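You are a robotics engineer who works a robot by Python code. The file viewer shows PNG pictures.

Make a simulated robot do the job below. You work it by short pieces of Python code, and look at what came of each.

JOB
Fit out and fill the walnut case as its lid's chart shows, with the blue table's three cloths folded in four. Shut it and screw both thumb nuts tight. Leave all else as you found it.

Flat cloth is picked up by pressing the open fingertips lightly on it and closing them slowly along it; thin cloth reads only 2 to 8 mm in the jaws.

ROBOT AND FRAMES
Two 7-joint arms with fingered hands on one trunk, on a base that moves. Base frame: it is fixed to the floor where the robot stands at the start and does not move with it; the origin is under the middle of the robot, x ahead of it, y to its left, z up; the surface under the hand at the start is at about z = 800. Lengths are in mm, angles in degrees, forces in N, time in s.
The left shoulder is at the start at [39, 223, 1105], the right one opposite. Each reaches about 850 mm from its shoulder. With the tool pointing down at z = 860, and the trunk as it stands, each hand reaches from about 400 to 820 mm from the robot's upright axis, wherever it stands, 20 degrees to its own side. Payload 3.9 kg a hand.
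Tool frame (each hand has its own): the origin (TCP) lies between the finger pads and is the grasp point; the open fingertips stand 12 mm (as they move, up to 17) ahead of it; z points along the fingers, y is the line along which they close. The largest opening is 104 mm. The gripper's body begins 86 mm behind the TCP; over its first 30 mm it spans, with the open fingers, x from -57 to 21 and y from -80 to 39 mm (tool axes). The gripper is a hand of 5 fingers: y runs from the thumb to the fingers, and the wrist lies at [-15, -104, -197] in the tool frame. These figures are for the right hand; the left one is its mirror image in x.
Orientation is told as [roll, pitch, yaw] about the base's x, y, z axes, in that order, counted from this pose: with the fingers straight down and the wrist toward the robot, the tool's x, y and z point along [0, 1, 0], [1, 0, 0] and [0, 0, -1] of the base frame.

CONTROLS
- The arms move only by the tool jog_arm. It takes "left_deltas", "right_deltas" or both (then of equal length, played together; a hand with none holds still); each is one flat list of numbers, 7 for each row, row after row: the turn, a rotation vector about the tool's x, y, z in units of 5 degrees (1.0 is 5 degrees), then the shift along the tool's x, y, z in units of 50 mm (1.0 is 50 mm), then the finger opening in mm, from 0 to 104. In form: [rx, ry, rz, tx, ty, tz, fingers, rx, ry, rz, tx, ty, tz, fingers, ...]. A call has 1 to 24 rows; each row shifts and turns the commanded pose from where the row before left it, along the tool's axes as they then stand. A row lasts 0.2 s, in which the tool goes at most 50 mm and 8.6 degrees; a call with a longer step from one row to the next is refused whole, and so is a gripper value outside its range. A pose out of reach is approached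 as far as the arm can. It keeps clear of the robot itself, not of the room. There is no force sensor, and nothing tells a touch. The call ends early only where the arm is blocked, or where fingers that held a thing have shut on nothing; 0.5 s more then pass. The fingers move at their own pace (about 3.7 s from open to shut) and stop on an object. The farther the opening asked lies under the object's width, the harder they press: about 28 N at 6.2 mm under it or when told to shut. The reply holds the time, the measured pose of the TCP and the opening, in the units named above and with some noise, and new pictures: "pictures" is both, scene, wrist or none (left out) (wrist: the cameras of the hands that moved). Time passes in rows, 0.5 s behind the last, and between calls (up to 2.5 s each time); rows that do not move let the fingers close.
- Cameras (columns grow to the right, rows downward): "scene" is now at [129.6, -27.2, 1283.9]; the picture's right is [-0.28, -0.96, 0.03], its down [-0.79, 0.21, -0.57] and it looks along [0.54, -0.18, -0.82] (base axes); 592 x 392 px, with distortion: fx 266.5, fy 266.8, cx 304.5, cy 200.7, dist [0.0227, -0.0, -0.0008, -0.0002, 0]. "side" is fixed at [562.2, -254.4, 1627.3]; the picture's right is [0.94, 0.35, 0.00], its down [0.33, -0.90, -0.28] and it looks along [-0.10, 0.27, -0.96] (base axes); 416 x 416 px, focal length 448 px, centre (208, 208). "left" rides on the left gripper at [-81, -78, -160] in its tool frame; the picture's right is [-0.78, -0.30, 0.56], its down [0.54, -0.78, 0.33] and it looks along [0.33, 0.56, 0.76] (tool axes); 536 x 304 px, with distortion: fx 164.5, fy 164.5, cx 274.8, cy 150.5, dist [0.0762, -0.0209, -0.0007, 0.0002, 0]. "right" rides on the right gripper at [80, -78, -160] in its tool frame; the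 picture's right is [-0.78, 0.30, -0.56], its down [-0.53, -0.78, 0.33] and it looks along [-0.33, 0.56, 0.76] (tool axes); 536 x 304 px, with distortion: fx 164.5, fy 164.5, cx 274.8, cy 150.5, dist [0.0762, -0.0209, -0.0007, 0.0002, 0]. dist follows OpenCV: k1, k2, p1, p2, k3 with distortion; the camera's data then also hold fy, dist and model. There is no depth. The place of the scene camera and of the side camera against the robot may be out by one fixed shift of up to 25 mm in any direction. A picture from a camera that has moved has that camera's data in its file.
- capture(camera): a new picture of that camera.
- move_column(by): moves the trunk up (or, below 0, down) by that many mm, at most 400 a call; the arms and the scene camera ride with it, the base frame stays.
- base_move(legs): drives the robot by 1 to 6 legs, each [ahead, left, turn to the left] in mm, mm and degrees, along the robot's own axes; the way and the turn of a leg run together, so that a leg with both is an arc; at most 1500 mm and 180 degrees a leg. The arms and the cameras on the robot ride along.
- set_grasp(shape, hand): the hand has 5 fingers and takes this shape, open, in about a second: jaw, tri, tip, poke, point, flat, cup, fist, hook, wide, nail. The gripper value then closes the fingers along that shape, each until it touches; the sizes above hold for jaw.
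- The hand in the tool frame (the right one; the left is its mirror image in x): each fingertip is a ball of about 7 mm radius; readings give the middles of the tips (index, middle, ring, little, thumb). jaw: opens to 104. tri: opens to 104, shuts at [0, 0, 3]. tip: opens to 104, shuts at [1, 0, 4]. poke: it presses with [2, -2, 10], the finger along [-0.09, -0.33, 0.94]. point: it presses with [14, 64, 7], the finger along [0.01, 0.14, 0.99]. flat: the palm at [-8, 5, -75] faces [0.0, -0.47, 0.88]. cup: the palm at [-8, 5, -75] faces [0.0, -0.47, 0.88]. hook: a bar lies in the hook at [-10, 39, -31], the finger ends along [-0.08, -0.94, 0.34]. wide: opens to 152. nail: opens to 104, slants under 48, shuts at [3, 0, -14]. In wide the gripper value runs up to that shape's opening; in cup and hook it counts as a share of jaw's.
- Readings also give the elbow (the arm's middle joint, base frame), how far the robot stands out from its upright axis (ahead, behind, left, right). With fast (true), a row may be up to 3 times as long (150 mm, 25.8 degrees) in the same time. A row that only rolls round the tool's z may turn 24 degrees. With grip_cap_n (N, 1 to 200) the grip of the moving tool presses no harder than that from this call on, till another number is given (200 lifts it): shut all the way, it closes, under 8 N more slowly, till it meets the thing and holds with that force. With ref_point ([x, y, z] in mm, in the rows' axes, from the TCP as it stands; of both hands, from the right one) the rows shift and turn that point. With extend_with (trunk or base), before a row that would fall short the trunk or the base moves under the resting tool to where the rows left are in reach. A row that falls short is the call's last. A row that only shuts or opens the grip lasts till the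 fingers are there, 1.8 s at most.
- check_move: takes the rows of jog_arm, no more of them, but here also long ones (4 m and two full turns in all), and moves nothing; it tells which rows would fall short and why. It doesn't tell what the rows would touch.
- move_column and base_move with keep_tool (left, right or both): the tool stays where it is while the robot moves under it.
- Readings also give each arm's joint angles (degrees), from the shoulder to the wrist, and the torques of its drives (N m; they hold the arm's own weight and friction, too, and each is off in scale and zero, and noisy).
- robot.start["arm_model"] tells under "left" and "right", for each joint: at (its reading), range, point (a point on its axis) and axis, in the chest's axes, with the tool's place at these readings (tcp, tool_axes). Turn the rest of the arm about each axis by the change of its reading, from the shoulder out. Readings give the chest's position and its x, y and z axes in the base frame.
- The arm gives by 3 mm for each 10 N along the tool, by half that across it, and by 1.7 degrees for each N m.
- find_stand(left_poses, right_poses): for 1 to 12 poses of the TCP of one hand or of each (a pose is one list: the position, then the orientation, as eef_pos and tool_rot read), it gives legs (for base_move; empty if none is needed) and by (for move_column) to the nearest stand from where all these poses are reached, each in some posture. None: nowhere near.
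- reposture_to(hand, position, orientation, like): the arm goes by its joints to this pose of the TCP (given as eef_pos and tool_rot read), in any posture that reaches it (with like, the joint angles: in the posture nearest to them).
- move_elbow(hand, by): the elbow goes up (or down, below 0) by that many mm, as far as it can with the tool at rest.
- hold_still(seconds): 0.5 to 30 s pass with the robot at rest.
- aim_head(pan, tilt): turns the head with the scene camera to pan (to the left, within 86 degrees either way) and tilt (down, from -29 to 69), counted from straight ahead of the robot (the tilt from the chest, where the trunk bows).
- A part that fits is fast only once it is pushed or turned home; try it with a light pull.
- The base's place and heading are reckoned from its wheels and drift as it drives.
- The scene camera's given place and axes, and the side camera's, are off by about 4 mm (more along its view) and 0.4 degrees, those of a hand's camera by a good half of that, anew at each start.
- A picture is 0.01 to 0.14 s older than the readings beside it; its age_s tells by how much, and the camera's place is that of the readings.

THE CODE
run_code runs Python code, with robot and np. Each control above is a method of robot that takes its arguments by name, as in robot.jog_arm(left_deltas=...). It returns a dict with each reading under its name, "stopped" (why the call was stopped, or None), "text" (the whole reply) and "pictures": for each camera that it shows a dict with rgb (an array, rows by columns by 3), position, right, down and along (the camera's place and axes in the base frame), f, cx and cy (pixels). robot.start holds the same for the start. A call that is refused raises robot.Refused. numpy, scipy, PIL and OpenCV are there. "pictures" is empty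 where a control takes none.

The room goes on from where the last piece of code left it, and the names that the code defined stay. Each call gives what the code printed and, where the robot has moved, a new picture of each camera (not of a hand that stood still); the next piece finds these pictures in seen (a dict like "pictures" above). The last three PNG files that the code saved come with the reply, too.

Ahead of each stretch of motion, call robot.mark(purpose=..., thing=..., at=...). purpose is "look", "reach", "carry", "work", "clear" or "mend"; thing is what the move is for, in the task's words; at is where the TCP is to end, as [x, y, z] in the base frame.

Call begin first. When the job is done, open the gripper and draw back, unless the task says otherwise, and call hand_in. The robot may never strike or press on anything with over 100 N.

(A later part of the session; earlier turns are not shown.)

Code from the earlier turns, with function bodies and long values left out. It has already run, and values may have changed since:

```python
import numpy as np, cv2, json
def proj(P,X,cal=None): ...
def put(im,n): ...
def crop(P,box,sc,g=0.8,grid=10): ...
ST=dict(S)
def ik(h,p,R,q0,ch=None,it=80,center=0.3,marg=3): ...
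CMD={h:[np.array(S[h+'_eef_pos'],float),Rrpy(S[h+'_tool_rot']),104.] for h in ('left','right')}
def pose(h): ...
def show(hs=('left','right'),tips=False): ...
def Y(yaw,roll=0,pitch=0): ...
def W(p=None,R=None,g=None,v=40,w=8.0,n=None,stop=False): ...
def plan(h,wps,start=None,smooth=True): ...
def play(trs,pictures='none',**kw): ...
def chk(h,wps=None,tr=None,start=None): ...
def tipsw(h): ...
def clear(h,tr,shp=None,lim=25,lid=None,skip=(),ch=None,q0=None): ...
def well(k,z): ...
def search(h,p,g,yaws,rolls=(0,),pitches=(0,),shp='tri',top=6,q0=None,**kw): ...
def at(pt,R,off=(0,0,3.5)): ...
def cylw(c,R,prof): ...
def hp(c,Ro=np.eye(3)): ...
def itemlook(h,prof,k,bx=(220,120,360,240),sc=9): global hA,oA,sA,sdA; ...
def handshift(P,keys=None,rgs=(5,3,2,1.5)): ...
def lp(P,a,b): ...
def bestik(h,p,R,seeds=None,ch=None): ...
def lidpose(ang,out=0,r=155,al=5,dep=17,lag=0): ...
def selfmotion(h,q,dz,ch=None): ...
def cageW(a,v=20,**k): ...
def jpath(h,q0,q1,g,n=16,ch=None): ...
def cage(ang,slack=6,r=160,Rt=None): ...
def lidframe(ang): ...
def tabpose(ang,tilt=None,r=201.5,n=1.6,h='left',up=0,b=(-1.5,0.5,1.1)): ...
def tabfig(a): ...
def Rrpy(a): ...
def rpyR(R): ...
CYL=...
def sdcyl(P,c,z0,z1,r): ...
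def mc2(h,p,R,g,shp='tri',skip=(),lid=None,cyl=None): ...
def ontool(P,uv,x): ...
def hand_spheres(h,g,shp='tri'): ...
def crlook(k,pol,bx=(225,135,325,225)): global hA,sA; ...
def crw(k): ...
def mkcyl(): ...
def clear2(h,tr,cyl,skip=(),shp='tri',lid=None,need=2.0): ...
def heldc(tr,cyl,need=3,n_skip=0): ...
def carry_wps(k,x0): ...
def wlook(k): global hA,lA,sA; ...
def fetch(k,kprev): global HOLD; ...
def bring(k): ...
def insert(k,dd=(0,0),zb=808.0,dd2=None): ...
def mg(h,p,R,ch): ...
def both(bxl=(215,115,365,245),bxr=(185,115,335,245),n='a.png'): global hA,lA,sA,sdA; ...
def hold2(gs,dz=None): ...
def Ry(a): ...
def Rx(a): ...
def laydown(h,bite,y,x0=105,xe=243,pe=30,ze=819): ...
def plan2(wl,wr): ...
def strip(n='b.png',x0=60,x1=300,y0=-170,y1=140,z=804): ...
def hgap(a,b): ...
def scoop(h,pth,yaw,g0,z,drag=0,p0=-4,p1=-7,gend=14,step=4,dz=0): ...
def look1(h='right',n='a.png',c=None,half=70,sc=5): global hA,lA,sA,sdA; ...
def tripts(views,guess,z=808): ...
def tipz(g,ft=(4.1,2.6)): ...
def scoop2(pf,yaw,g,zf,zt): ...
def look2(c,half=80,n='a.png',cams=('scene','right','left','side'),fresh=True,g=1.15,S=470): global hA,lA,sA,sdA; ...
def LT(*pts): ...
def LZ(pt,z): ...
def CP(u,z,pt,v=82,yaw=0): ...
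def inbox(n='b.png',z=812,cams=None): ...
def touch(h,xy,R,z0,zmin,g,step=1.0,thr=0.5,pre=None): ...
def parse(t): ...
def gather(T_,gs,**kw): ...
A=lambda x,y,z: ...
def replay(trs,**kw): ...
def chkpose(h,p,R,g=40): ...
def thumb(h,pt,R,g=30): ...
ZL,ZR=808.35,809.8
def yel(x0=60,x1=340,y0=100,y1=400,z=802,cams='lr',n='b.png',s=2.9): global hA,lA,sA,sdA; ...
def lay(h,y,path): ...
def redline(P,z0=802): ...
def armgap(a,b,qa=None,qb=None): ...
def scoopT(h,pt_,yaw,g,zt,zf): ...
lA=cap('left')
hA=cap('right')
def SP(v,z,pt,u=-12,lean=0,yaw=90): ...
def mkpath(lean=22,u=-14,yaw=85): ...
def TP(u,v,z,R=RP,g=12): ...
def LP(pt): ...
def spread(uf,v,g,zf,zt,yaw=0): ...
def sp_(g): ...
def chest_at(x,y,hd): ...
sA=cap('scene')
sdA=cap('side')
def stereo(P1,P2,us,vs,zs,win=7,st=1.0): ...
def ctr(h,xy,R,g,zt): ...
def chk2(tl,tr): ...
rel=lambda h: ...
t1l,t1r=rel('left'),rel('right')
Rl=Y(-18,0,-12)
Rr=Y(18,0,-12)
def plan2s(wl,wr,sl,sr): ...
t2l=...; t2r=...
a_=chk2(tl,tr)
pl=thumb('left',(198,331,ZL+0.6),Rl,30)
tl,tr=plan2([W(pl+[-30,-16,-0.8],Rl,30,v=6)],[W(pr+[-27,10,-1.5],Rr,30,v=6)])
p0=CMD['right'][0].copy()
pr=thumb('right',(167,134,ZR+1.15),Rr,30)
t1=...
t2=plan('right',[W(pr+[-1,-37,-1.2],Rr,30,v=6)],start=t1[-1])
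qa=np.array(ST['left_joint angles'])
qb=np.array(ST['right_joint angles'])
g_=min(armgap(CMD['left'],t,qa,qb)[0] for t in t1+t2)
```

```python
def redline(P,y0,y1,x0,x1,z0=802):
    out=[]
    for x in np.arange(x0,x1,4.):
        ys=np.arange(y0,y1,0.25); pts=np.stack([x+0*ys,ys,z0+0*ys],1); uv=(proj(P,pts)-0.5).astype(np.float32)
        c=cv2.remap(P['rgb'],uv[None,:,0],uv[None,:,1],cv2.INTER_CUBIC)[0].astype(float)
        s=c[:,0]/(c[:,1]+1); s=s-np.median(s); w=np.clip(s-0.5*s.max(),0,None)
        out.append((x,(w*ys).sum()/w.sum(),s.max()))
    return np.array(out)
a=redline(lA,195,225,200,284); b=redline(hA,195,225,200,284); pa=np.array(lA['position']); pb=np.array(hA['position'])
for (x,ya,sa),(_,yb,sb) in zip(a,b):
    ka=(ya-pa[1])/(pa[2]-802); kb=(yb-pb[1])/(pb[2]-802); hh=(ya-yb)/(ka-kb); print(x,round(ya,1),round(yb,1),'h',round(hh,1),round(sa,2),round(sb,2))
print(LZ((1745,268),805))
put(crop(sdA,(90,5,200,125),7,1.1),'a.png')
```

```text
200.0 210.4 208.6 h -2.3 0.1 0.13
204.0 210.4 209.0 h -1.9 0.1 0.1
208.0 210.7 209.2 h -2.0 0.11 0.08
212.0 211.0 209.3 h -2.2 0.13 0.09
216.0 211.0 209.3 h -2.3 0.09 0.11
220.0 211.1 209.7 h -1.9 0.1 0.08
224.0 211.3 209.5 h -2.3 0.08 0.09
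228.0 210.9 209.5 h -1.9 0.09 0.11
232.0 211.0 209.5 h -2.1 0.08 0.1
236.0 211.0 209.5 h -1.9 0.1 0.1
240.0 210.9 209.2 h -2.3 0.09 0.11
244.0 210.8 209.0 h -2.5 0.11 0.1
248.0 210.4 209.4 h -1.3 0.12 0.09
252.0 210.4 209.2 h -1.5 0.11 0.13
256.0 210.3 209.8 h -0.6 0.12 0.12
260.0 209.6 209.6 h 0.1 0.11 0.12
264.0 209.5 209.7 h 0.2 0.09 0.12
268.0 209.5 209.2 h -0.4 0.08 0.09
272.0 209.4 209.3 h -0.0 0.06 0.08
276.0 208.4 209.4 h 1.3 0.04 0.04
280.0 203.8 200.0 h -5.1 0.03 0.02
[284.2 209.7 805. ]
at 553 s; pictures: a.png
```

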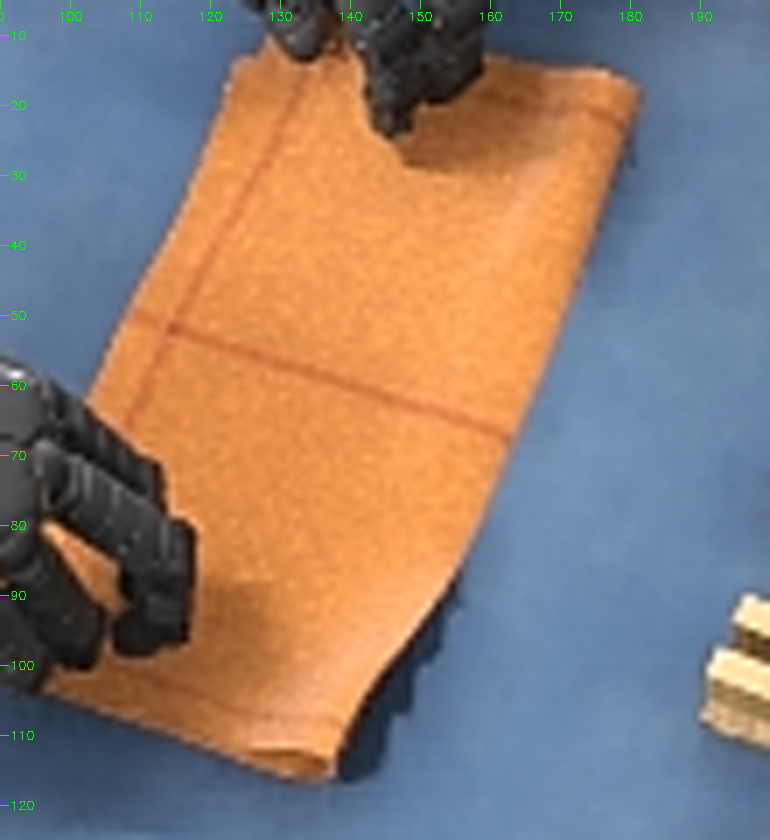

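```python
pA,RA,gA=scoopT('left',(241,209.5),0,40,809.2,807.6); print(pA,rpyR(RA))
pl0,pr0=CMD['left'][0].copy(),CMD['right'][0].copy(); pW=A(190,15,874)
wr=[W(pr0+[0,0,10],Rr,30,v=10),W(pr0+[3,-28,34],Y(24,0,-12),36,v=30),W(pW,Ry(-30)@Y(80),72,v=35,w=8.3)]
wl=[W(pl0+[0,0,10],Rl,30,v=10),W(pl0+[12,-12,24],None,34,v=18),W(pA+[-4,8,20],RA,gA,v=22),W(pA+[0,0,5],RA,gA,v=9)]
tl=plan('left',wl); tr=plan('right',wr); qa=np.array(ST['left_joint angles']); qb=np.array(ST['right_joint angles'])
gaps=[armgap(tl[min(i,len(tl)-1)],tr[min(i,len(tr)-1)],qa,qb)[0] for i in range(max(len(tl),len(tr)))]; print(gaps); assert min(gaps)>20
clear('left',tl); clear('right',tr); assert 'every row' in chk2(tl,tr)
robot.mark(purpose='reach',thing='orange cloth: middle of its crease',at=[float(x) for x in pA.round()])
r=play({'left':tl,'right':tr}); print(tipsw('left')[[0,1,4]].round(1))
yel(110,330,60,360,802,'ls',n='b.png',s=2.8)
look2((262,210,806),half=70,fresh=False)
```

```text
[268.8 209.5 811.6] [0.  0.8 0. ]
[66, 76, 94, 101, 108, 90, 68, 58, 55, 54, 54]
ik err 0.0 margin 20 end q [ 71.  51. -76. 109.  43. -71.  62.] {'table': (4.2, 'thumb', 0)}
ik err 0.0 margin 22 end q [ 107.   30. -116.  122.   35.  -37.   34.] {'table': (6.1, 'thumb', 0)}
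[[295.2 198.9 813.2]
 [297.  216.6 812.5]
 [242.6 208.3 813.5]]
at 556 s; pictures: scene, right, left, side, b.png, a.png
```

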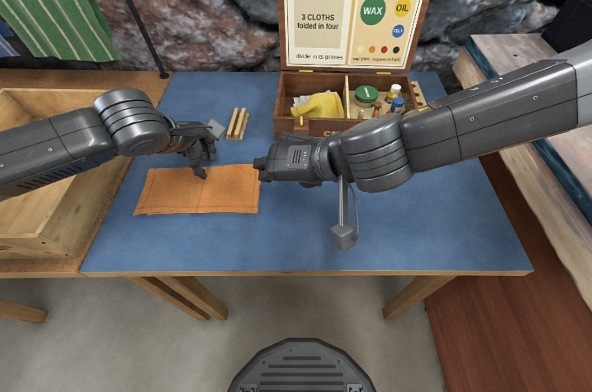

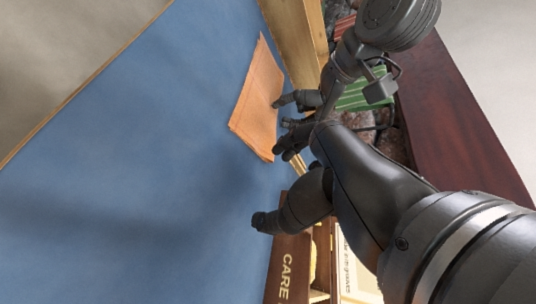

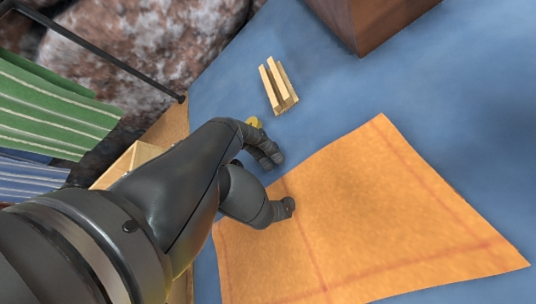

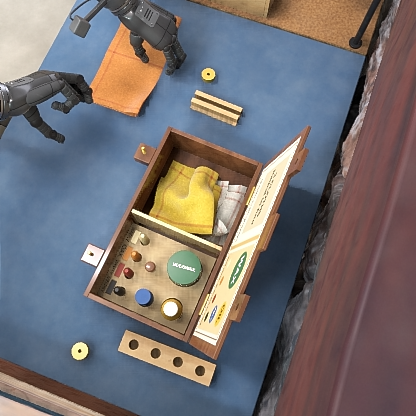

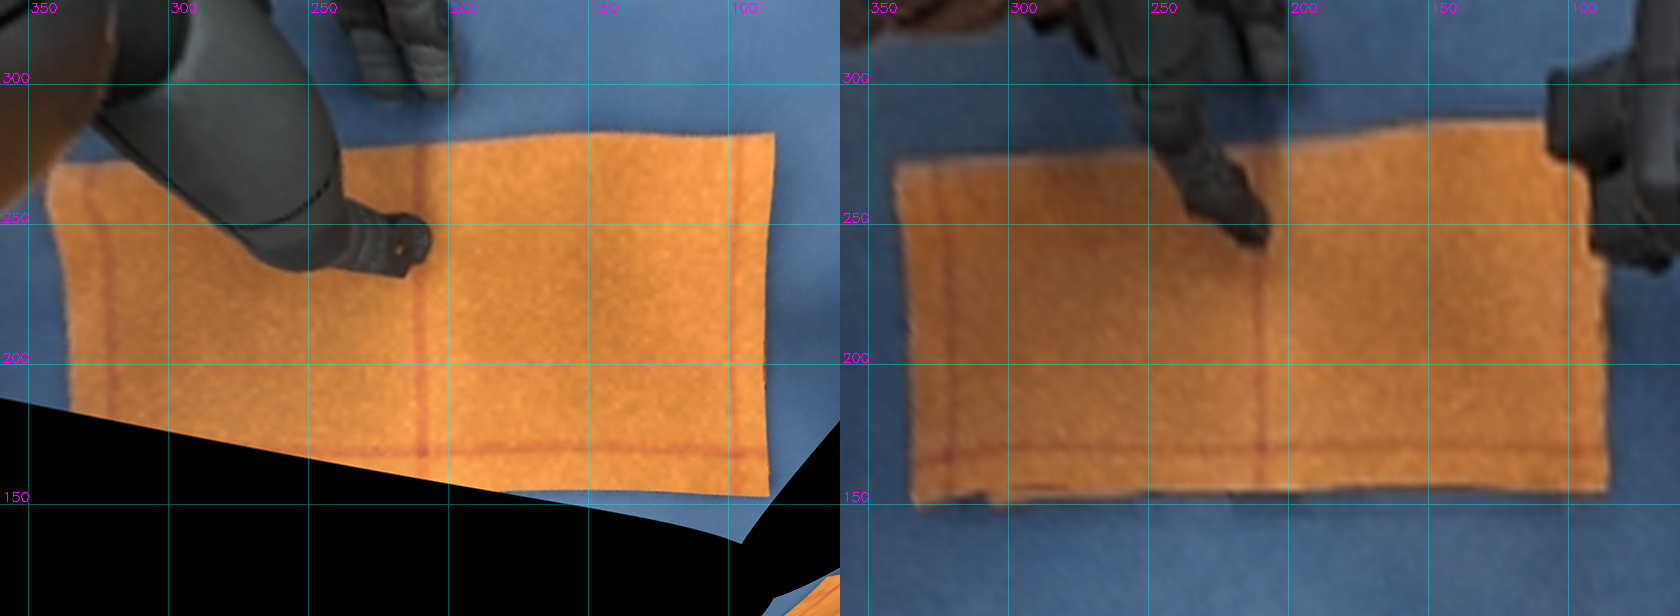

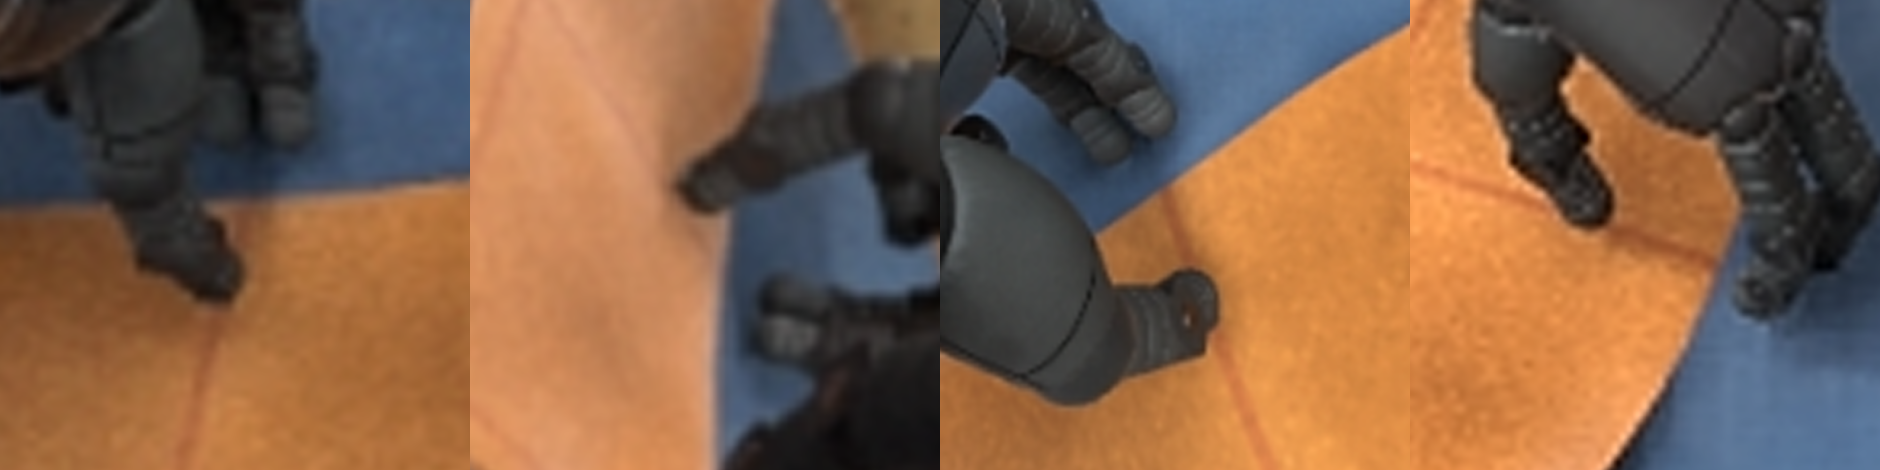

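```python
def st_(g,x): return scoopT('left',(x,210.3),0,g,809.0,807.1)
p1,R1,g1=st_(40,243)
r=play({'left':plan('left',[W(p1,R1,g1,v=3,stop=True)])}); print(pose('left')[0]-CMD['left'][0],tipsw('left')[[0,1,4]].round(1).tolist())
robot.mark(purpose='work',thing='orange cloth: pinch the crease',at=[258,210,812])
tl=[st_(g,x) for g,x in ((36,245),(32,247),(28,248.5),(24,249),(20,249),(16,249))]
r=replay({'left':tl},grip_cap_n=9); print(ST['left_finger_gap'],pose('left')[0]-CMD['left'][0],tipsw('left')[[0,1,4]].round(1).tolist())
look2((262,210,808),half=55)
```

```text
[ 0.5 -1.1  0.5] [[297.1, 199.6, 808.0], [297.3, 218.5, 806.9], [243.2, 209.4, 809.0]]
19.0 [ 1.3 -1.   0.1] [[283.2, 200.2, 806.2], [283.0, 218.1, 807.9], [250.5, 209.1, 808.9]]
at 559 s; pictures: scene, left, side, a.png
```

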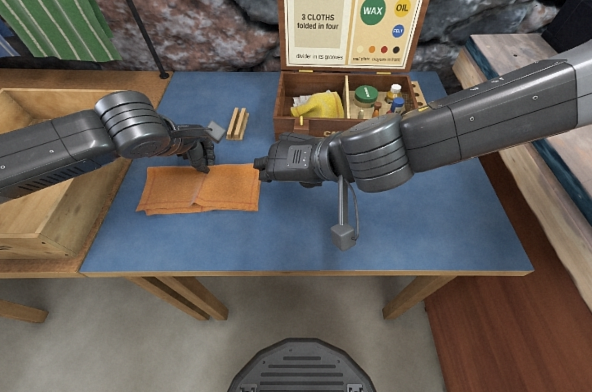

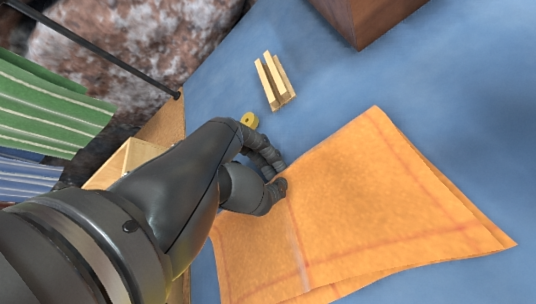

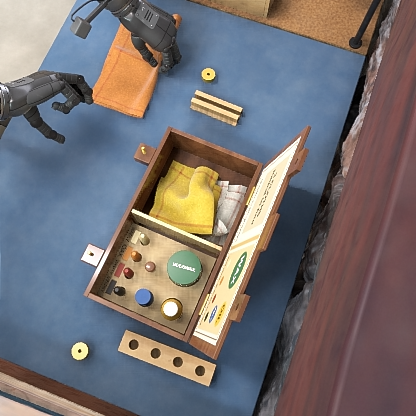

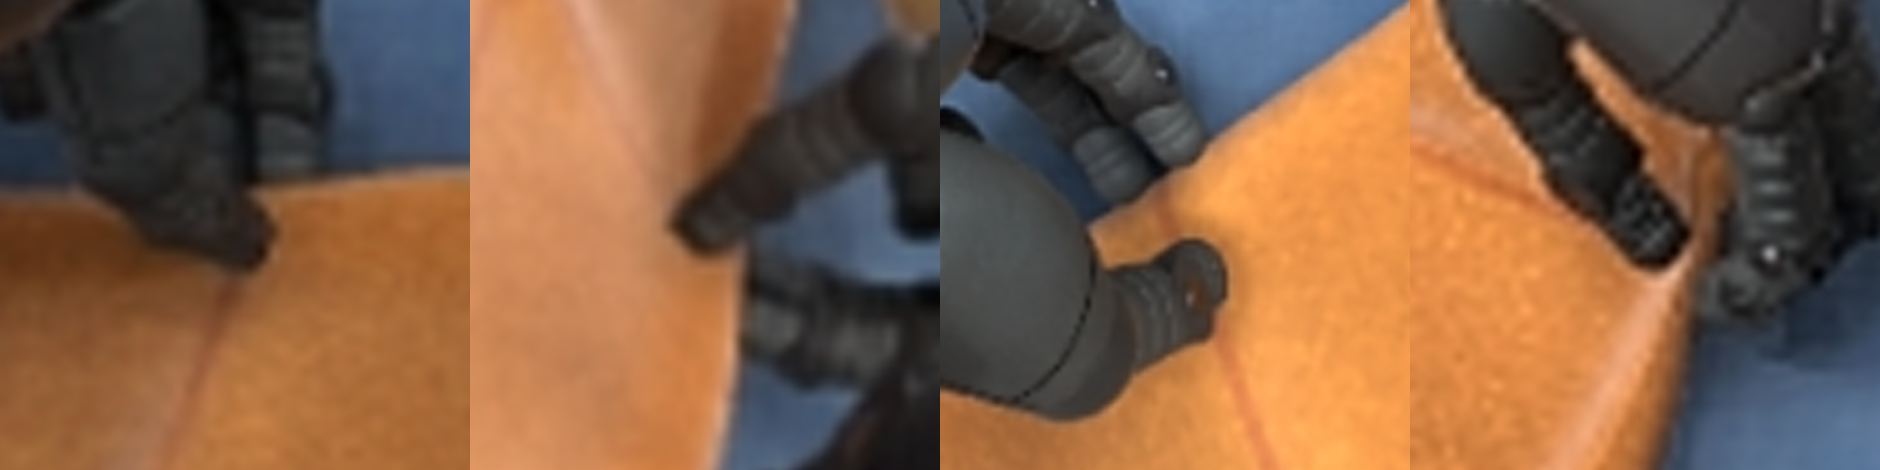

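```python
tl=[st_(g,248.5) for g in (12,8,4)]; tl+=[(tl[-1][0],tl[-1][1],0.)]*2
r=replay({'left':tl},grip_cap_n=9); print(ST['left_finger_gap'],pose('left')[0]-CMD['left'][0],tipsw('left')[[0,1,4]].round(1).tolist(),ST['left_fingertips'])
look2((258,210,810),half=55)
```

```text
13.1 [ 0.8 -1.1 -0.2] [[269.8, 201.6, 809.1], [270.4, 218.8, 808.2], [255.9, 208.4, 811.2]] [[-7.6, 10.7, 1.3], [9.6, 11.3, 2.1], [24.8, -3.7, -65.0], [37.9, -5.8, -69.4], [-0.8, -3.3, 0.0]]
at 561 s; pictures: scene, left, side, a.png
```

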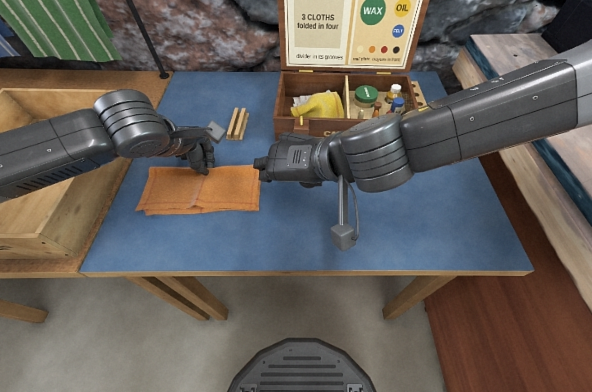

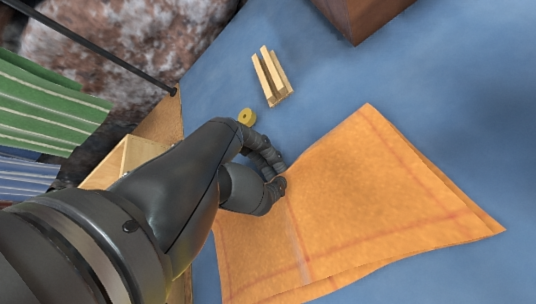

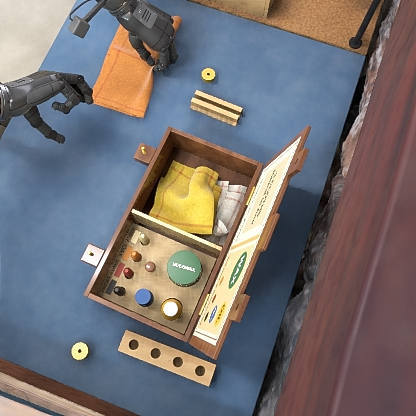

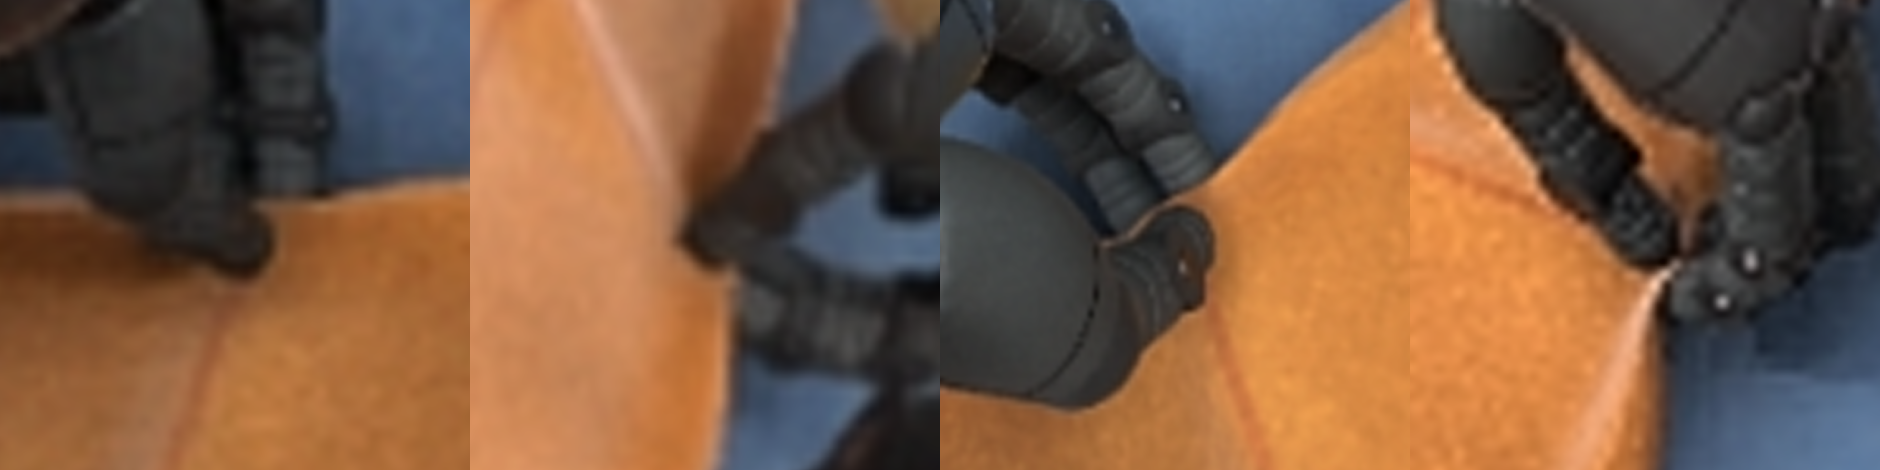

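```python
p0=CMD['left'][0].copy()
wl=[W(p0+[0,0,10],None,0,v=8),W(A(255,210,855),Y(0,0,20),0,v=14),W(A(252,210,895),Y(0,0,42),0,v=12,w=7)]
tl=plan('left',wl); print(len(tl)); clear('left',tl); g_=[armgap(t,CMD['right'],np.array(ST['left_joint angles']),np.array(ST['right_joint angles']))[0] for t in tl]; print(g_); assert min(g_)>15 and 'every row' in chk('left',tr=tl)
robot.mark(purpose='work',thing='orange cloth: raise its middle for the second fold',at=[252,210,895])
r=replay({'left':tl}); print(ST['left_fingertips'])
look2((220,210,845),half=125)
```

```text
9
ik err 0.0 margin 27 end q [ 104.   35. -104.   75.  102.  -87.   38.] {'table': (2.7, 'finger', 0)}
[55, 60, 67, 79, 94, 109, 125, 135, 134]
[[-7.9, 10.3, 2.3], [9.7, 10.0, 2.4], [24.8, -3.7, -65.0], [37.9, -5.8, -69.4], [-1.3, -2.5, 0.0]]
at 563 s; pictures: scene, left, side, a.png
```

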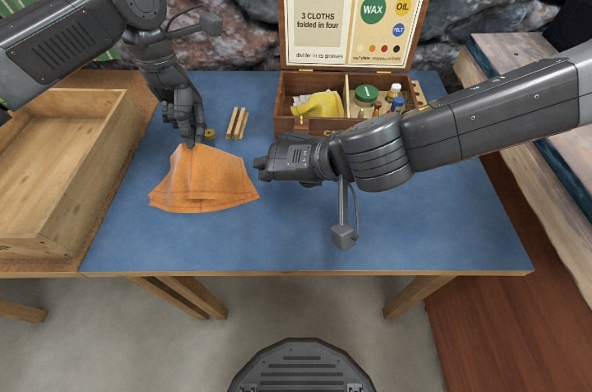

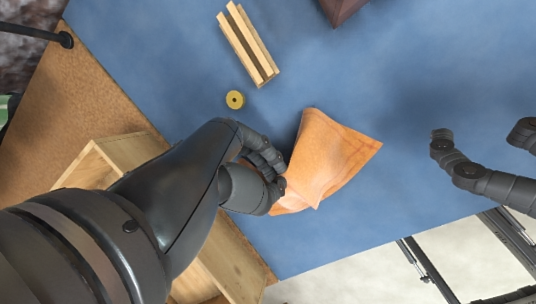

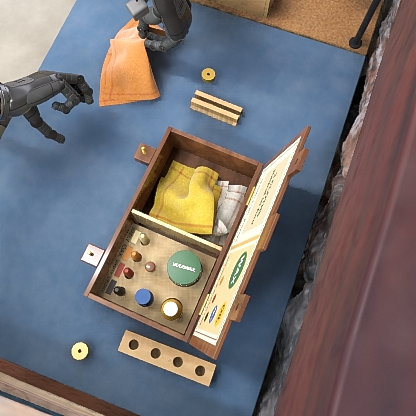

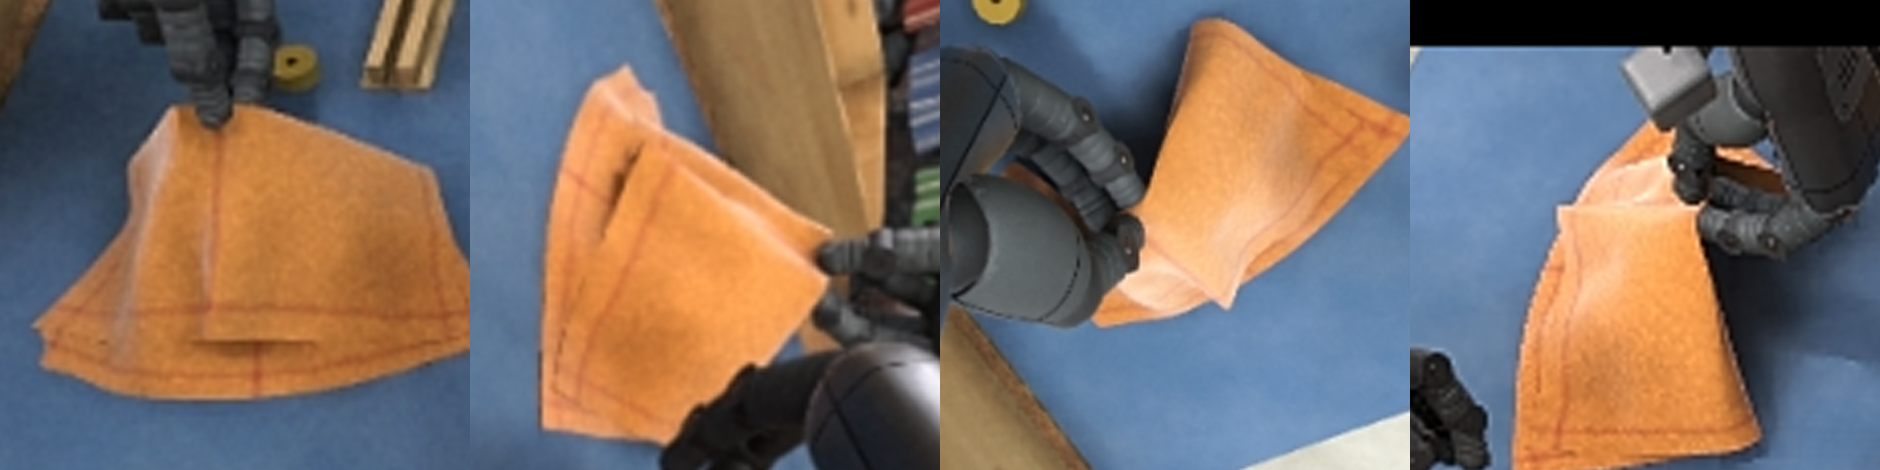

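```python
print('bottom cross',LT((258,377),(580,183),(1553,266)))
print('bottom hem mid',LT((258,398),(553,173)))
print('ridge end',LT((208,340),(645,140),(1228,308),(1557,206)))
print('right near corner',LT((543,428),(1408,128)))
print('right crease corner',LT((432,170),(1212,18),(1757,445)))
print('left near corner top',LT((33,326),(628,65)))
put(np.hstack([crop(hA,(205,20,335,180),5,1.1),cv2.resize(crop(sA,(140,130,265,225),8,1.1),(1052,800))]),'b.png')
```

```text
bottom cross (array([166.3, 199.8, 806. ]), np.float64(0.9740129783075702))
bottom hem mid (array([160.1, 202.1, 795. ]), np.float64(0.49146852996329926))
ridge end (array([167.2, 214.2, 836.3]), np.float64(0.9871163970468615))
right near corner (array([194.6,  87.5, 800.4]), np.float64(2.0229201035273547))
right crease corner (array([299.6, 136.7, 806.1]), np.float64(2.3216880219209486))
left near corner top (array([185.7, 315.5, 804.3]), np.float64(3.7510520497714595))
at 563 s; pictures: b.png
```

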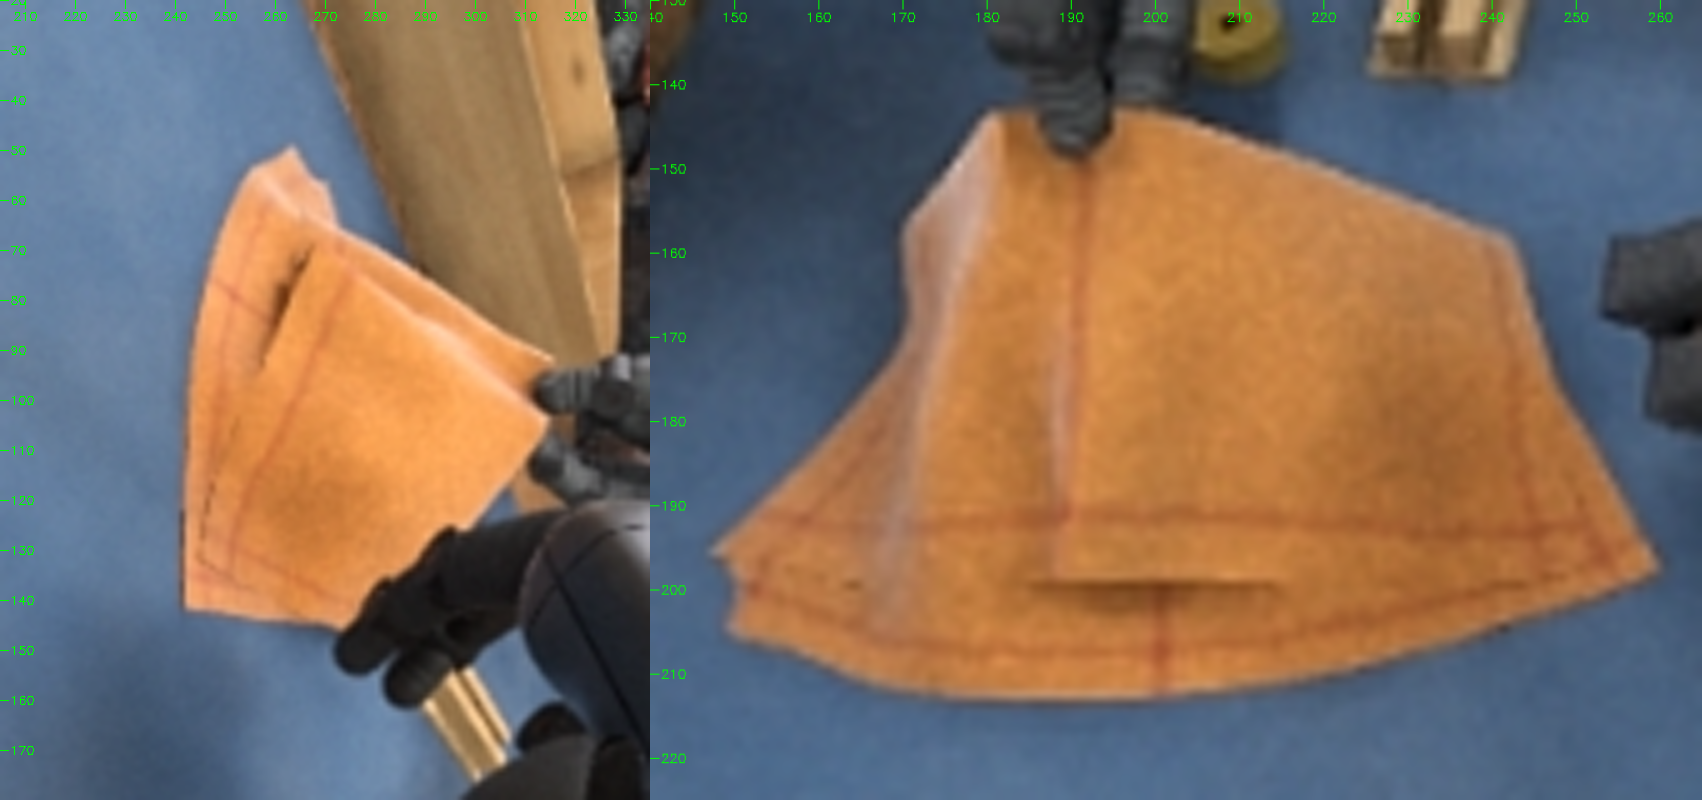

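```python
tl=plan('left',[W(A(256,210,932),Y(0,0,40),0,v=10)]); assert 'every row' in chk('left',tr=tl)
robot.mark(purpose='work',thing='orange cloth: raise its middle for the second fold',at=[256,210,932])
r=replay({'left':tl}); print(ST['left_fingertips'])
look2((235,210,865),half=125)
```

```text
[[-7.9, 10.3, 2.3], [9.7, 10.0, 2.4], [24.8, -3.7, -65.0], [37.9, -5.8, -69.4], [-1.3, -2.5, 0.0]]
at 565 s; pictures: scene, left, side, a.png
```

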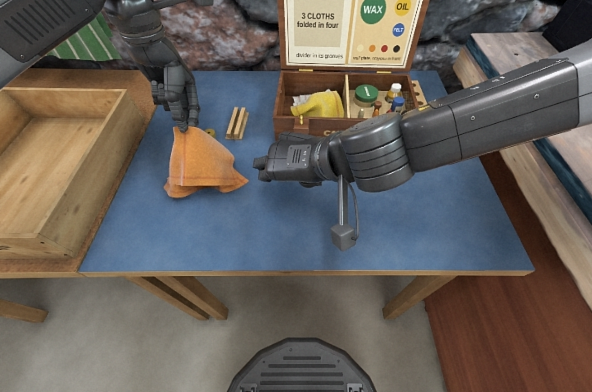

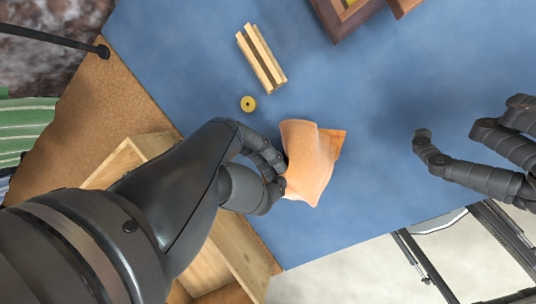

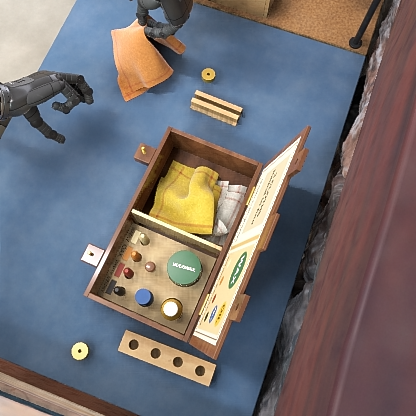

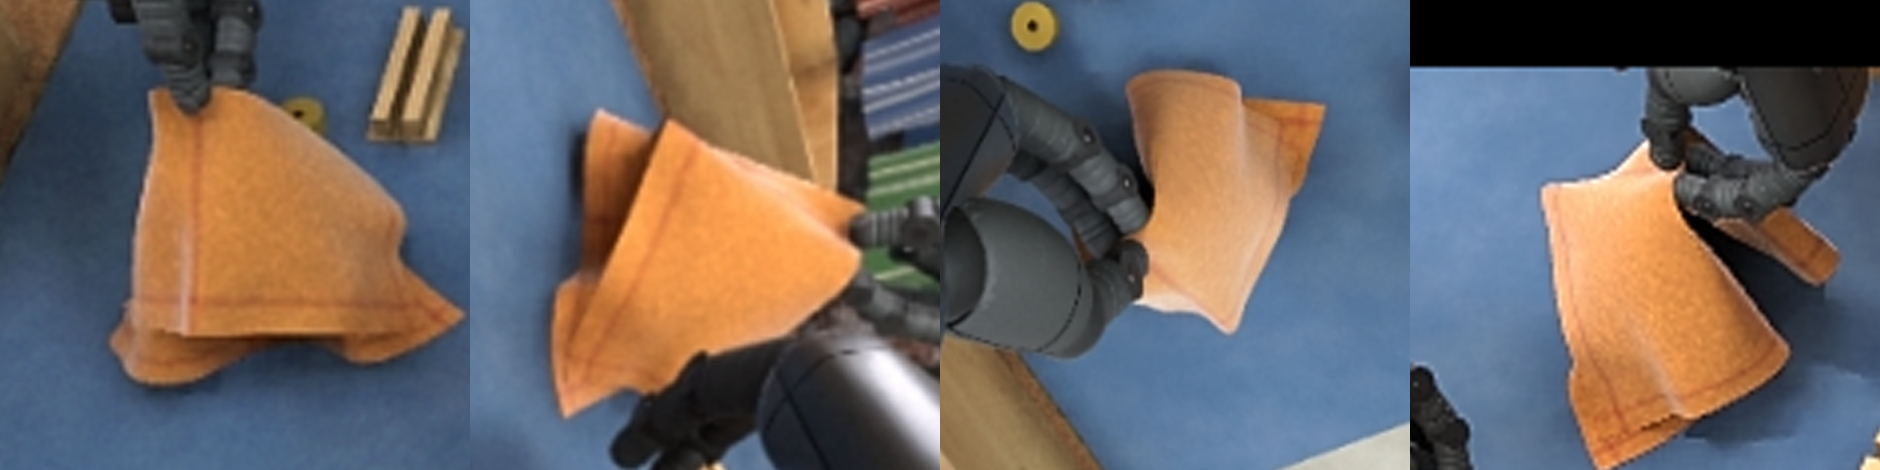

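```python
print('ridge end',LT((183,333),(668,118),(1230,332),(1542,187)))
print('left flute',LT((165,382),(597,110)))
print('right flute',LT((365,362),(555,290),(1570,375)))
print('right near corner',LT((463,315),(567,417),(1327,103),(1597,468)))
print('right crease corner',LT((403,220),(1130,80),(1788,350)))
put(np.hstack([crop(hA,(225,40,345,175),6,1.0),cv2.resize(crop(sA,(155,115,255,210),8,1.0),(853,810))]),'b.png')
```

```text
ridge end (array([176.2, 217.4, 866.8]), np.float64(0.9529656046374839))
left flute (array([174.9, 241.8, 828.4]), np.float64(0.0382956529409455))
right flute (array([204.3, 158.4, 805.4]), np.float64(1.022348006149059))
right near corner (array([238.9, 112. , 802.9]), np.float64(1.193408492022229))
right crease corner (array([312.3, 187. , 807.3]), np.float64(14.322838856502642))
at 565 s; pictures: b.png
```

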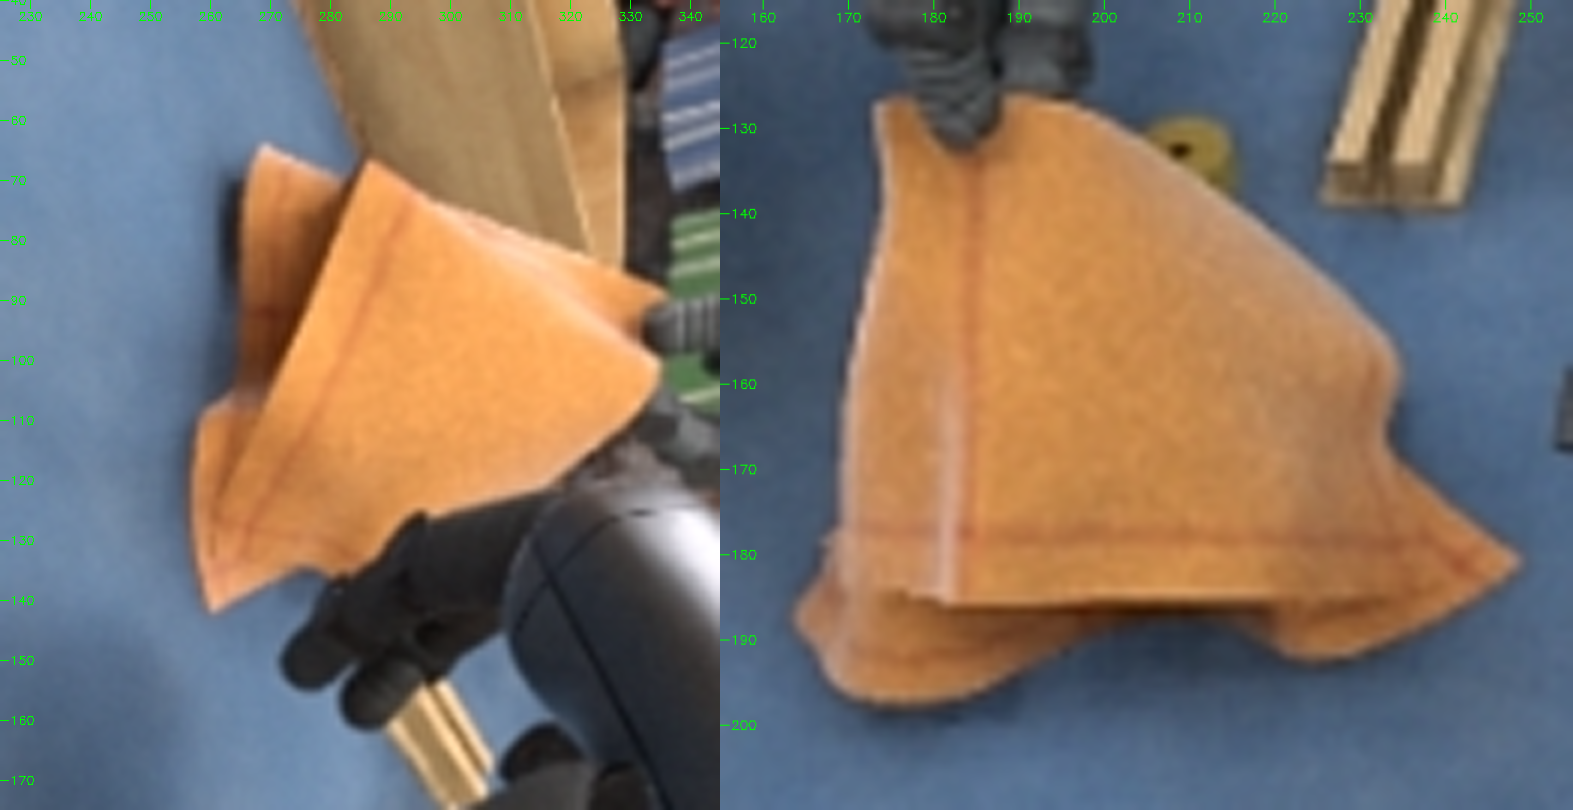

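```python
tl=plan('left',[W(A(264,210,915),Y(0,0,44),0,v=8),W(A(284,210,888),Y(0,0,48),0,v=8)]); assert 'every row' in chk('left',tr=tl); clear('left',tl)
robot.mark(purpose='mend',thing='orange cloth: bring its two layers together',at=[284,210,888])
r=replay({'left':tl}); print(ST['left_fingertips'])
look2((245,210,840),half=125)
```

```text
ik err 0.0 margin 23 end q [ 106.   24. -117.   54.  116.  -88.   25.] {}
[[-7.9, 10.3, 2.3], [9.7, 10.0, 2.4], [24.8, -3.7, -65.0], [37.9, -5.8, -69.4], [-1.3, -2.5, 0.0]]
at 568 s; pictures: scene, left, side, a.png
```

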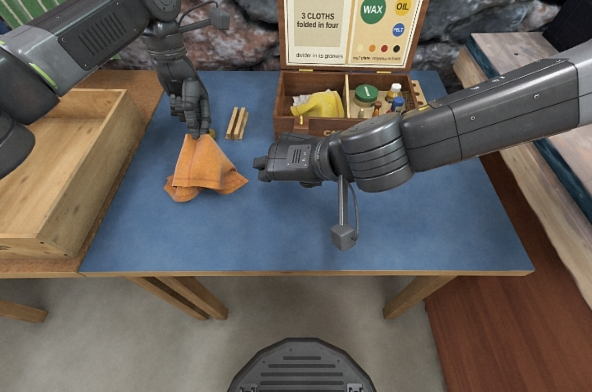

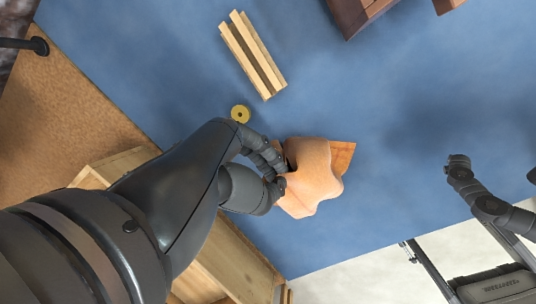

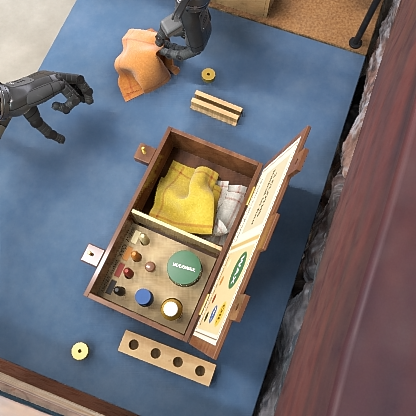

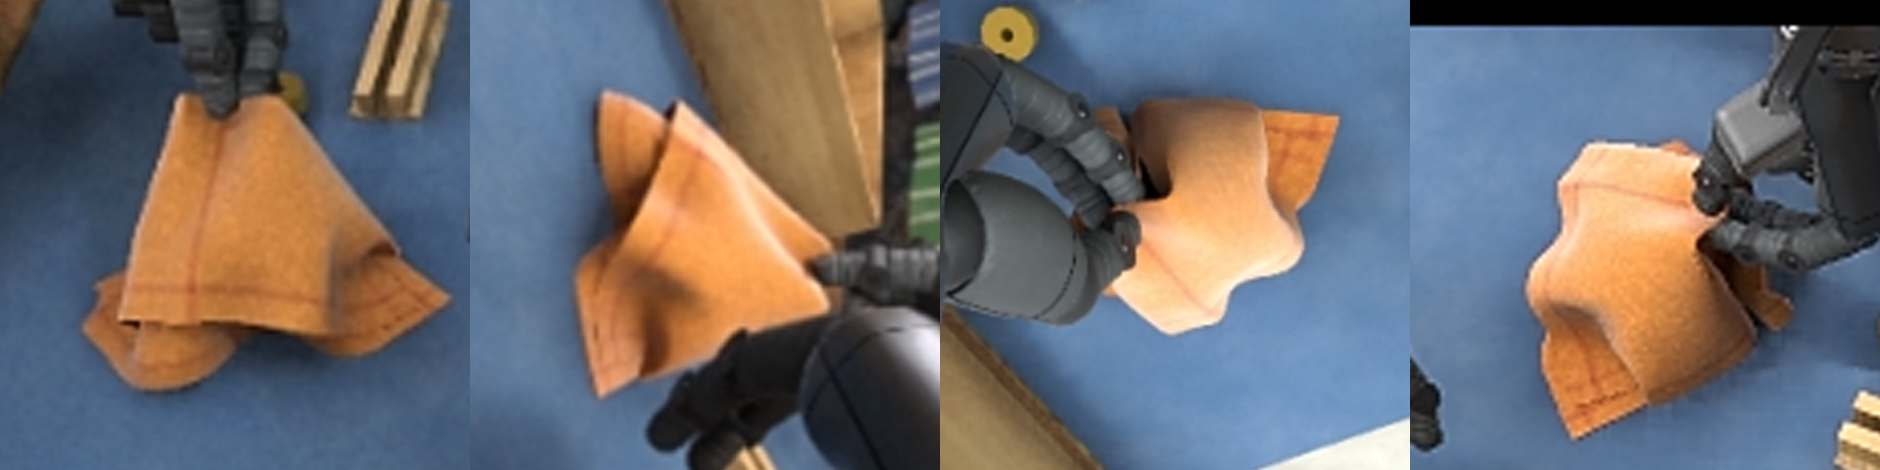

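```python
qa=np.array(ST['left_joint angles']); qb=np.array(ST['right_joint angles'])
pC=A(265,175,1005); RC=Y(-90,0,8)
wl=[W(A(280,208,940),Y(-10,0,38),0,v=16),W(A(272,195,990),Y(-40,0,22),0,v=16,w=7),W(pC,RC,0,v=16,w=7)]
RB=Y(0,55,0); pW=A(255,30,985)
wr=[W(A(215,10,930),Ry(-15)@Y(45,25,0),84,v=20),W(pW,RB,96,v=20)]
tl=plan('left',wl); tr=plan('right',wr); print(len(tl),len(tr)); clear('left',tl); clear('right',tr); print(chk2(tl,tr)[:200])
print([armgap(tl[min(i,len(tl)-1)],tr[min(i,len(tr)-1)],qa,qb)[0] for i in range(max(len(tl),len(tr)))])
for roll in (45,55,65):
    R=Y(0,roll,0); p=pC+[0,-12,-62]; q,e,m=ik('right',p,R,qb,None,it=200); print(roll,round(e,1),round(m),armgap((pC,RC,3),(p,R,96),qa,qb),armgap((pC,RC,26),(p,R,4),qa,qb))
```

```text
18 16
ik err 0.0 margin 21 end q [110.  41. -93.  79. 122. -80. -52.] {}
ik err 0.0 margin 22 end q [ 92.  41. -90. 114.  47. -36. 114.] {}
every row is in reach
left fingertips at the last pose, as now bent (base frame): [[257.0, 165.0, 1001.0], [274.0, 165.0, 1001.0], [290.0, 169.0, 1069.0], [302.0, 170.0, 1074.0], [264.0, 177.0, 1005.0
[148, 144, 141, 138, 134, 129, 124, 117, 109, 103, 99, 96, 94, 96, 99, 99, 99, 100]
45 0.0 37 (18, 'finger', 'palm') (11, 'finger', 'palm')
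55 0.0 40 (33, 'finger', 'palm') (23, 'finger', 'finger')
65 0.0 40 (46, 'finger', 'finger') (27, 'finger', 'finger')
at 568 s; pictures: scene, side
```

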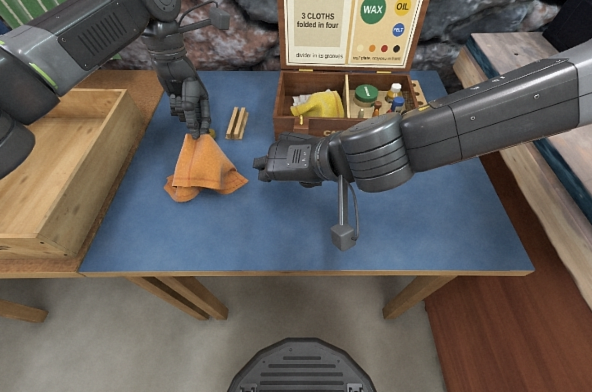

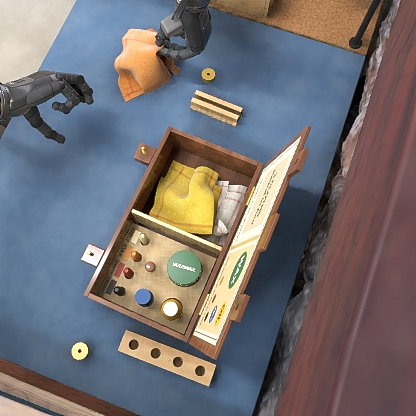

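```python
robot.mark(purpose='work',thing='orange cloth: hang it from its centre for the second fold',at=[265,175,1005])
r=replay({'left':tl,'right':tr}); show(); print(ST['left_fingertips'])
look2((265,170,930),half=115)
```

```text
left t 572.4 [265.8, 173.4, 1004.4] [-0.2, 7.9, -90.0] gap 12.9 | cmd [ 265.  175. 1005.] [  0.   8. -90.] 0.0 | q [89.2, 36.8, -58.3, 79.3, 101.3, -96.5, -45.0] elbow [53.0, 404.0, 1087.0]
right t 572.4 [254.2, 30.6, 983.8] [54.9, -0.1, 0.0] gap 94.3 | cmd [255.  30. 985.] [55.  0. -0.] 96.0 | q [95.2, 40.6, -93.3, 113.8, 45.0, -34.4, 117.1] elbow [40.0, -423.0, 1104.0]
[[-7.9, 10.3, 2.3], [9.7, 10.0, 2.4], [24.8, -3.7, -65.0], [37.9, -5.8, -69.4], [-0.4, -3.5, -1.2]]
at 573 s; pictures: scene, right, left, side, a.png
```

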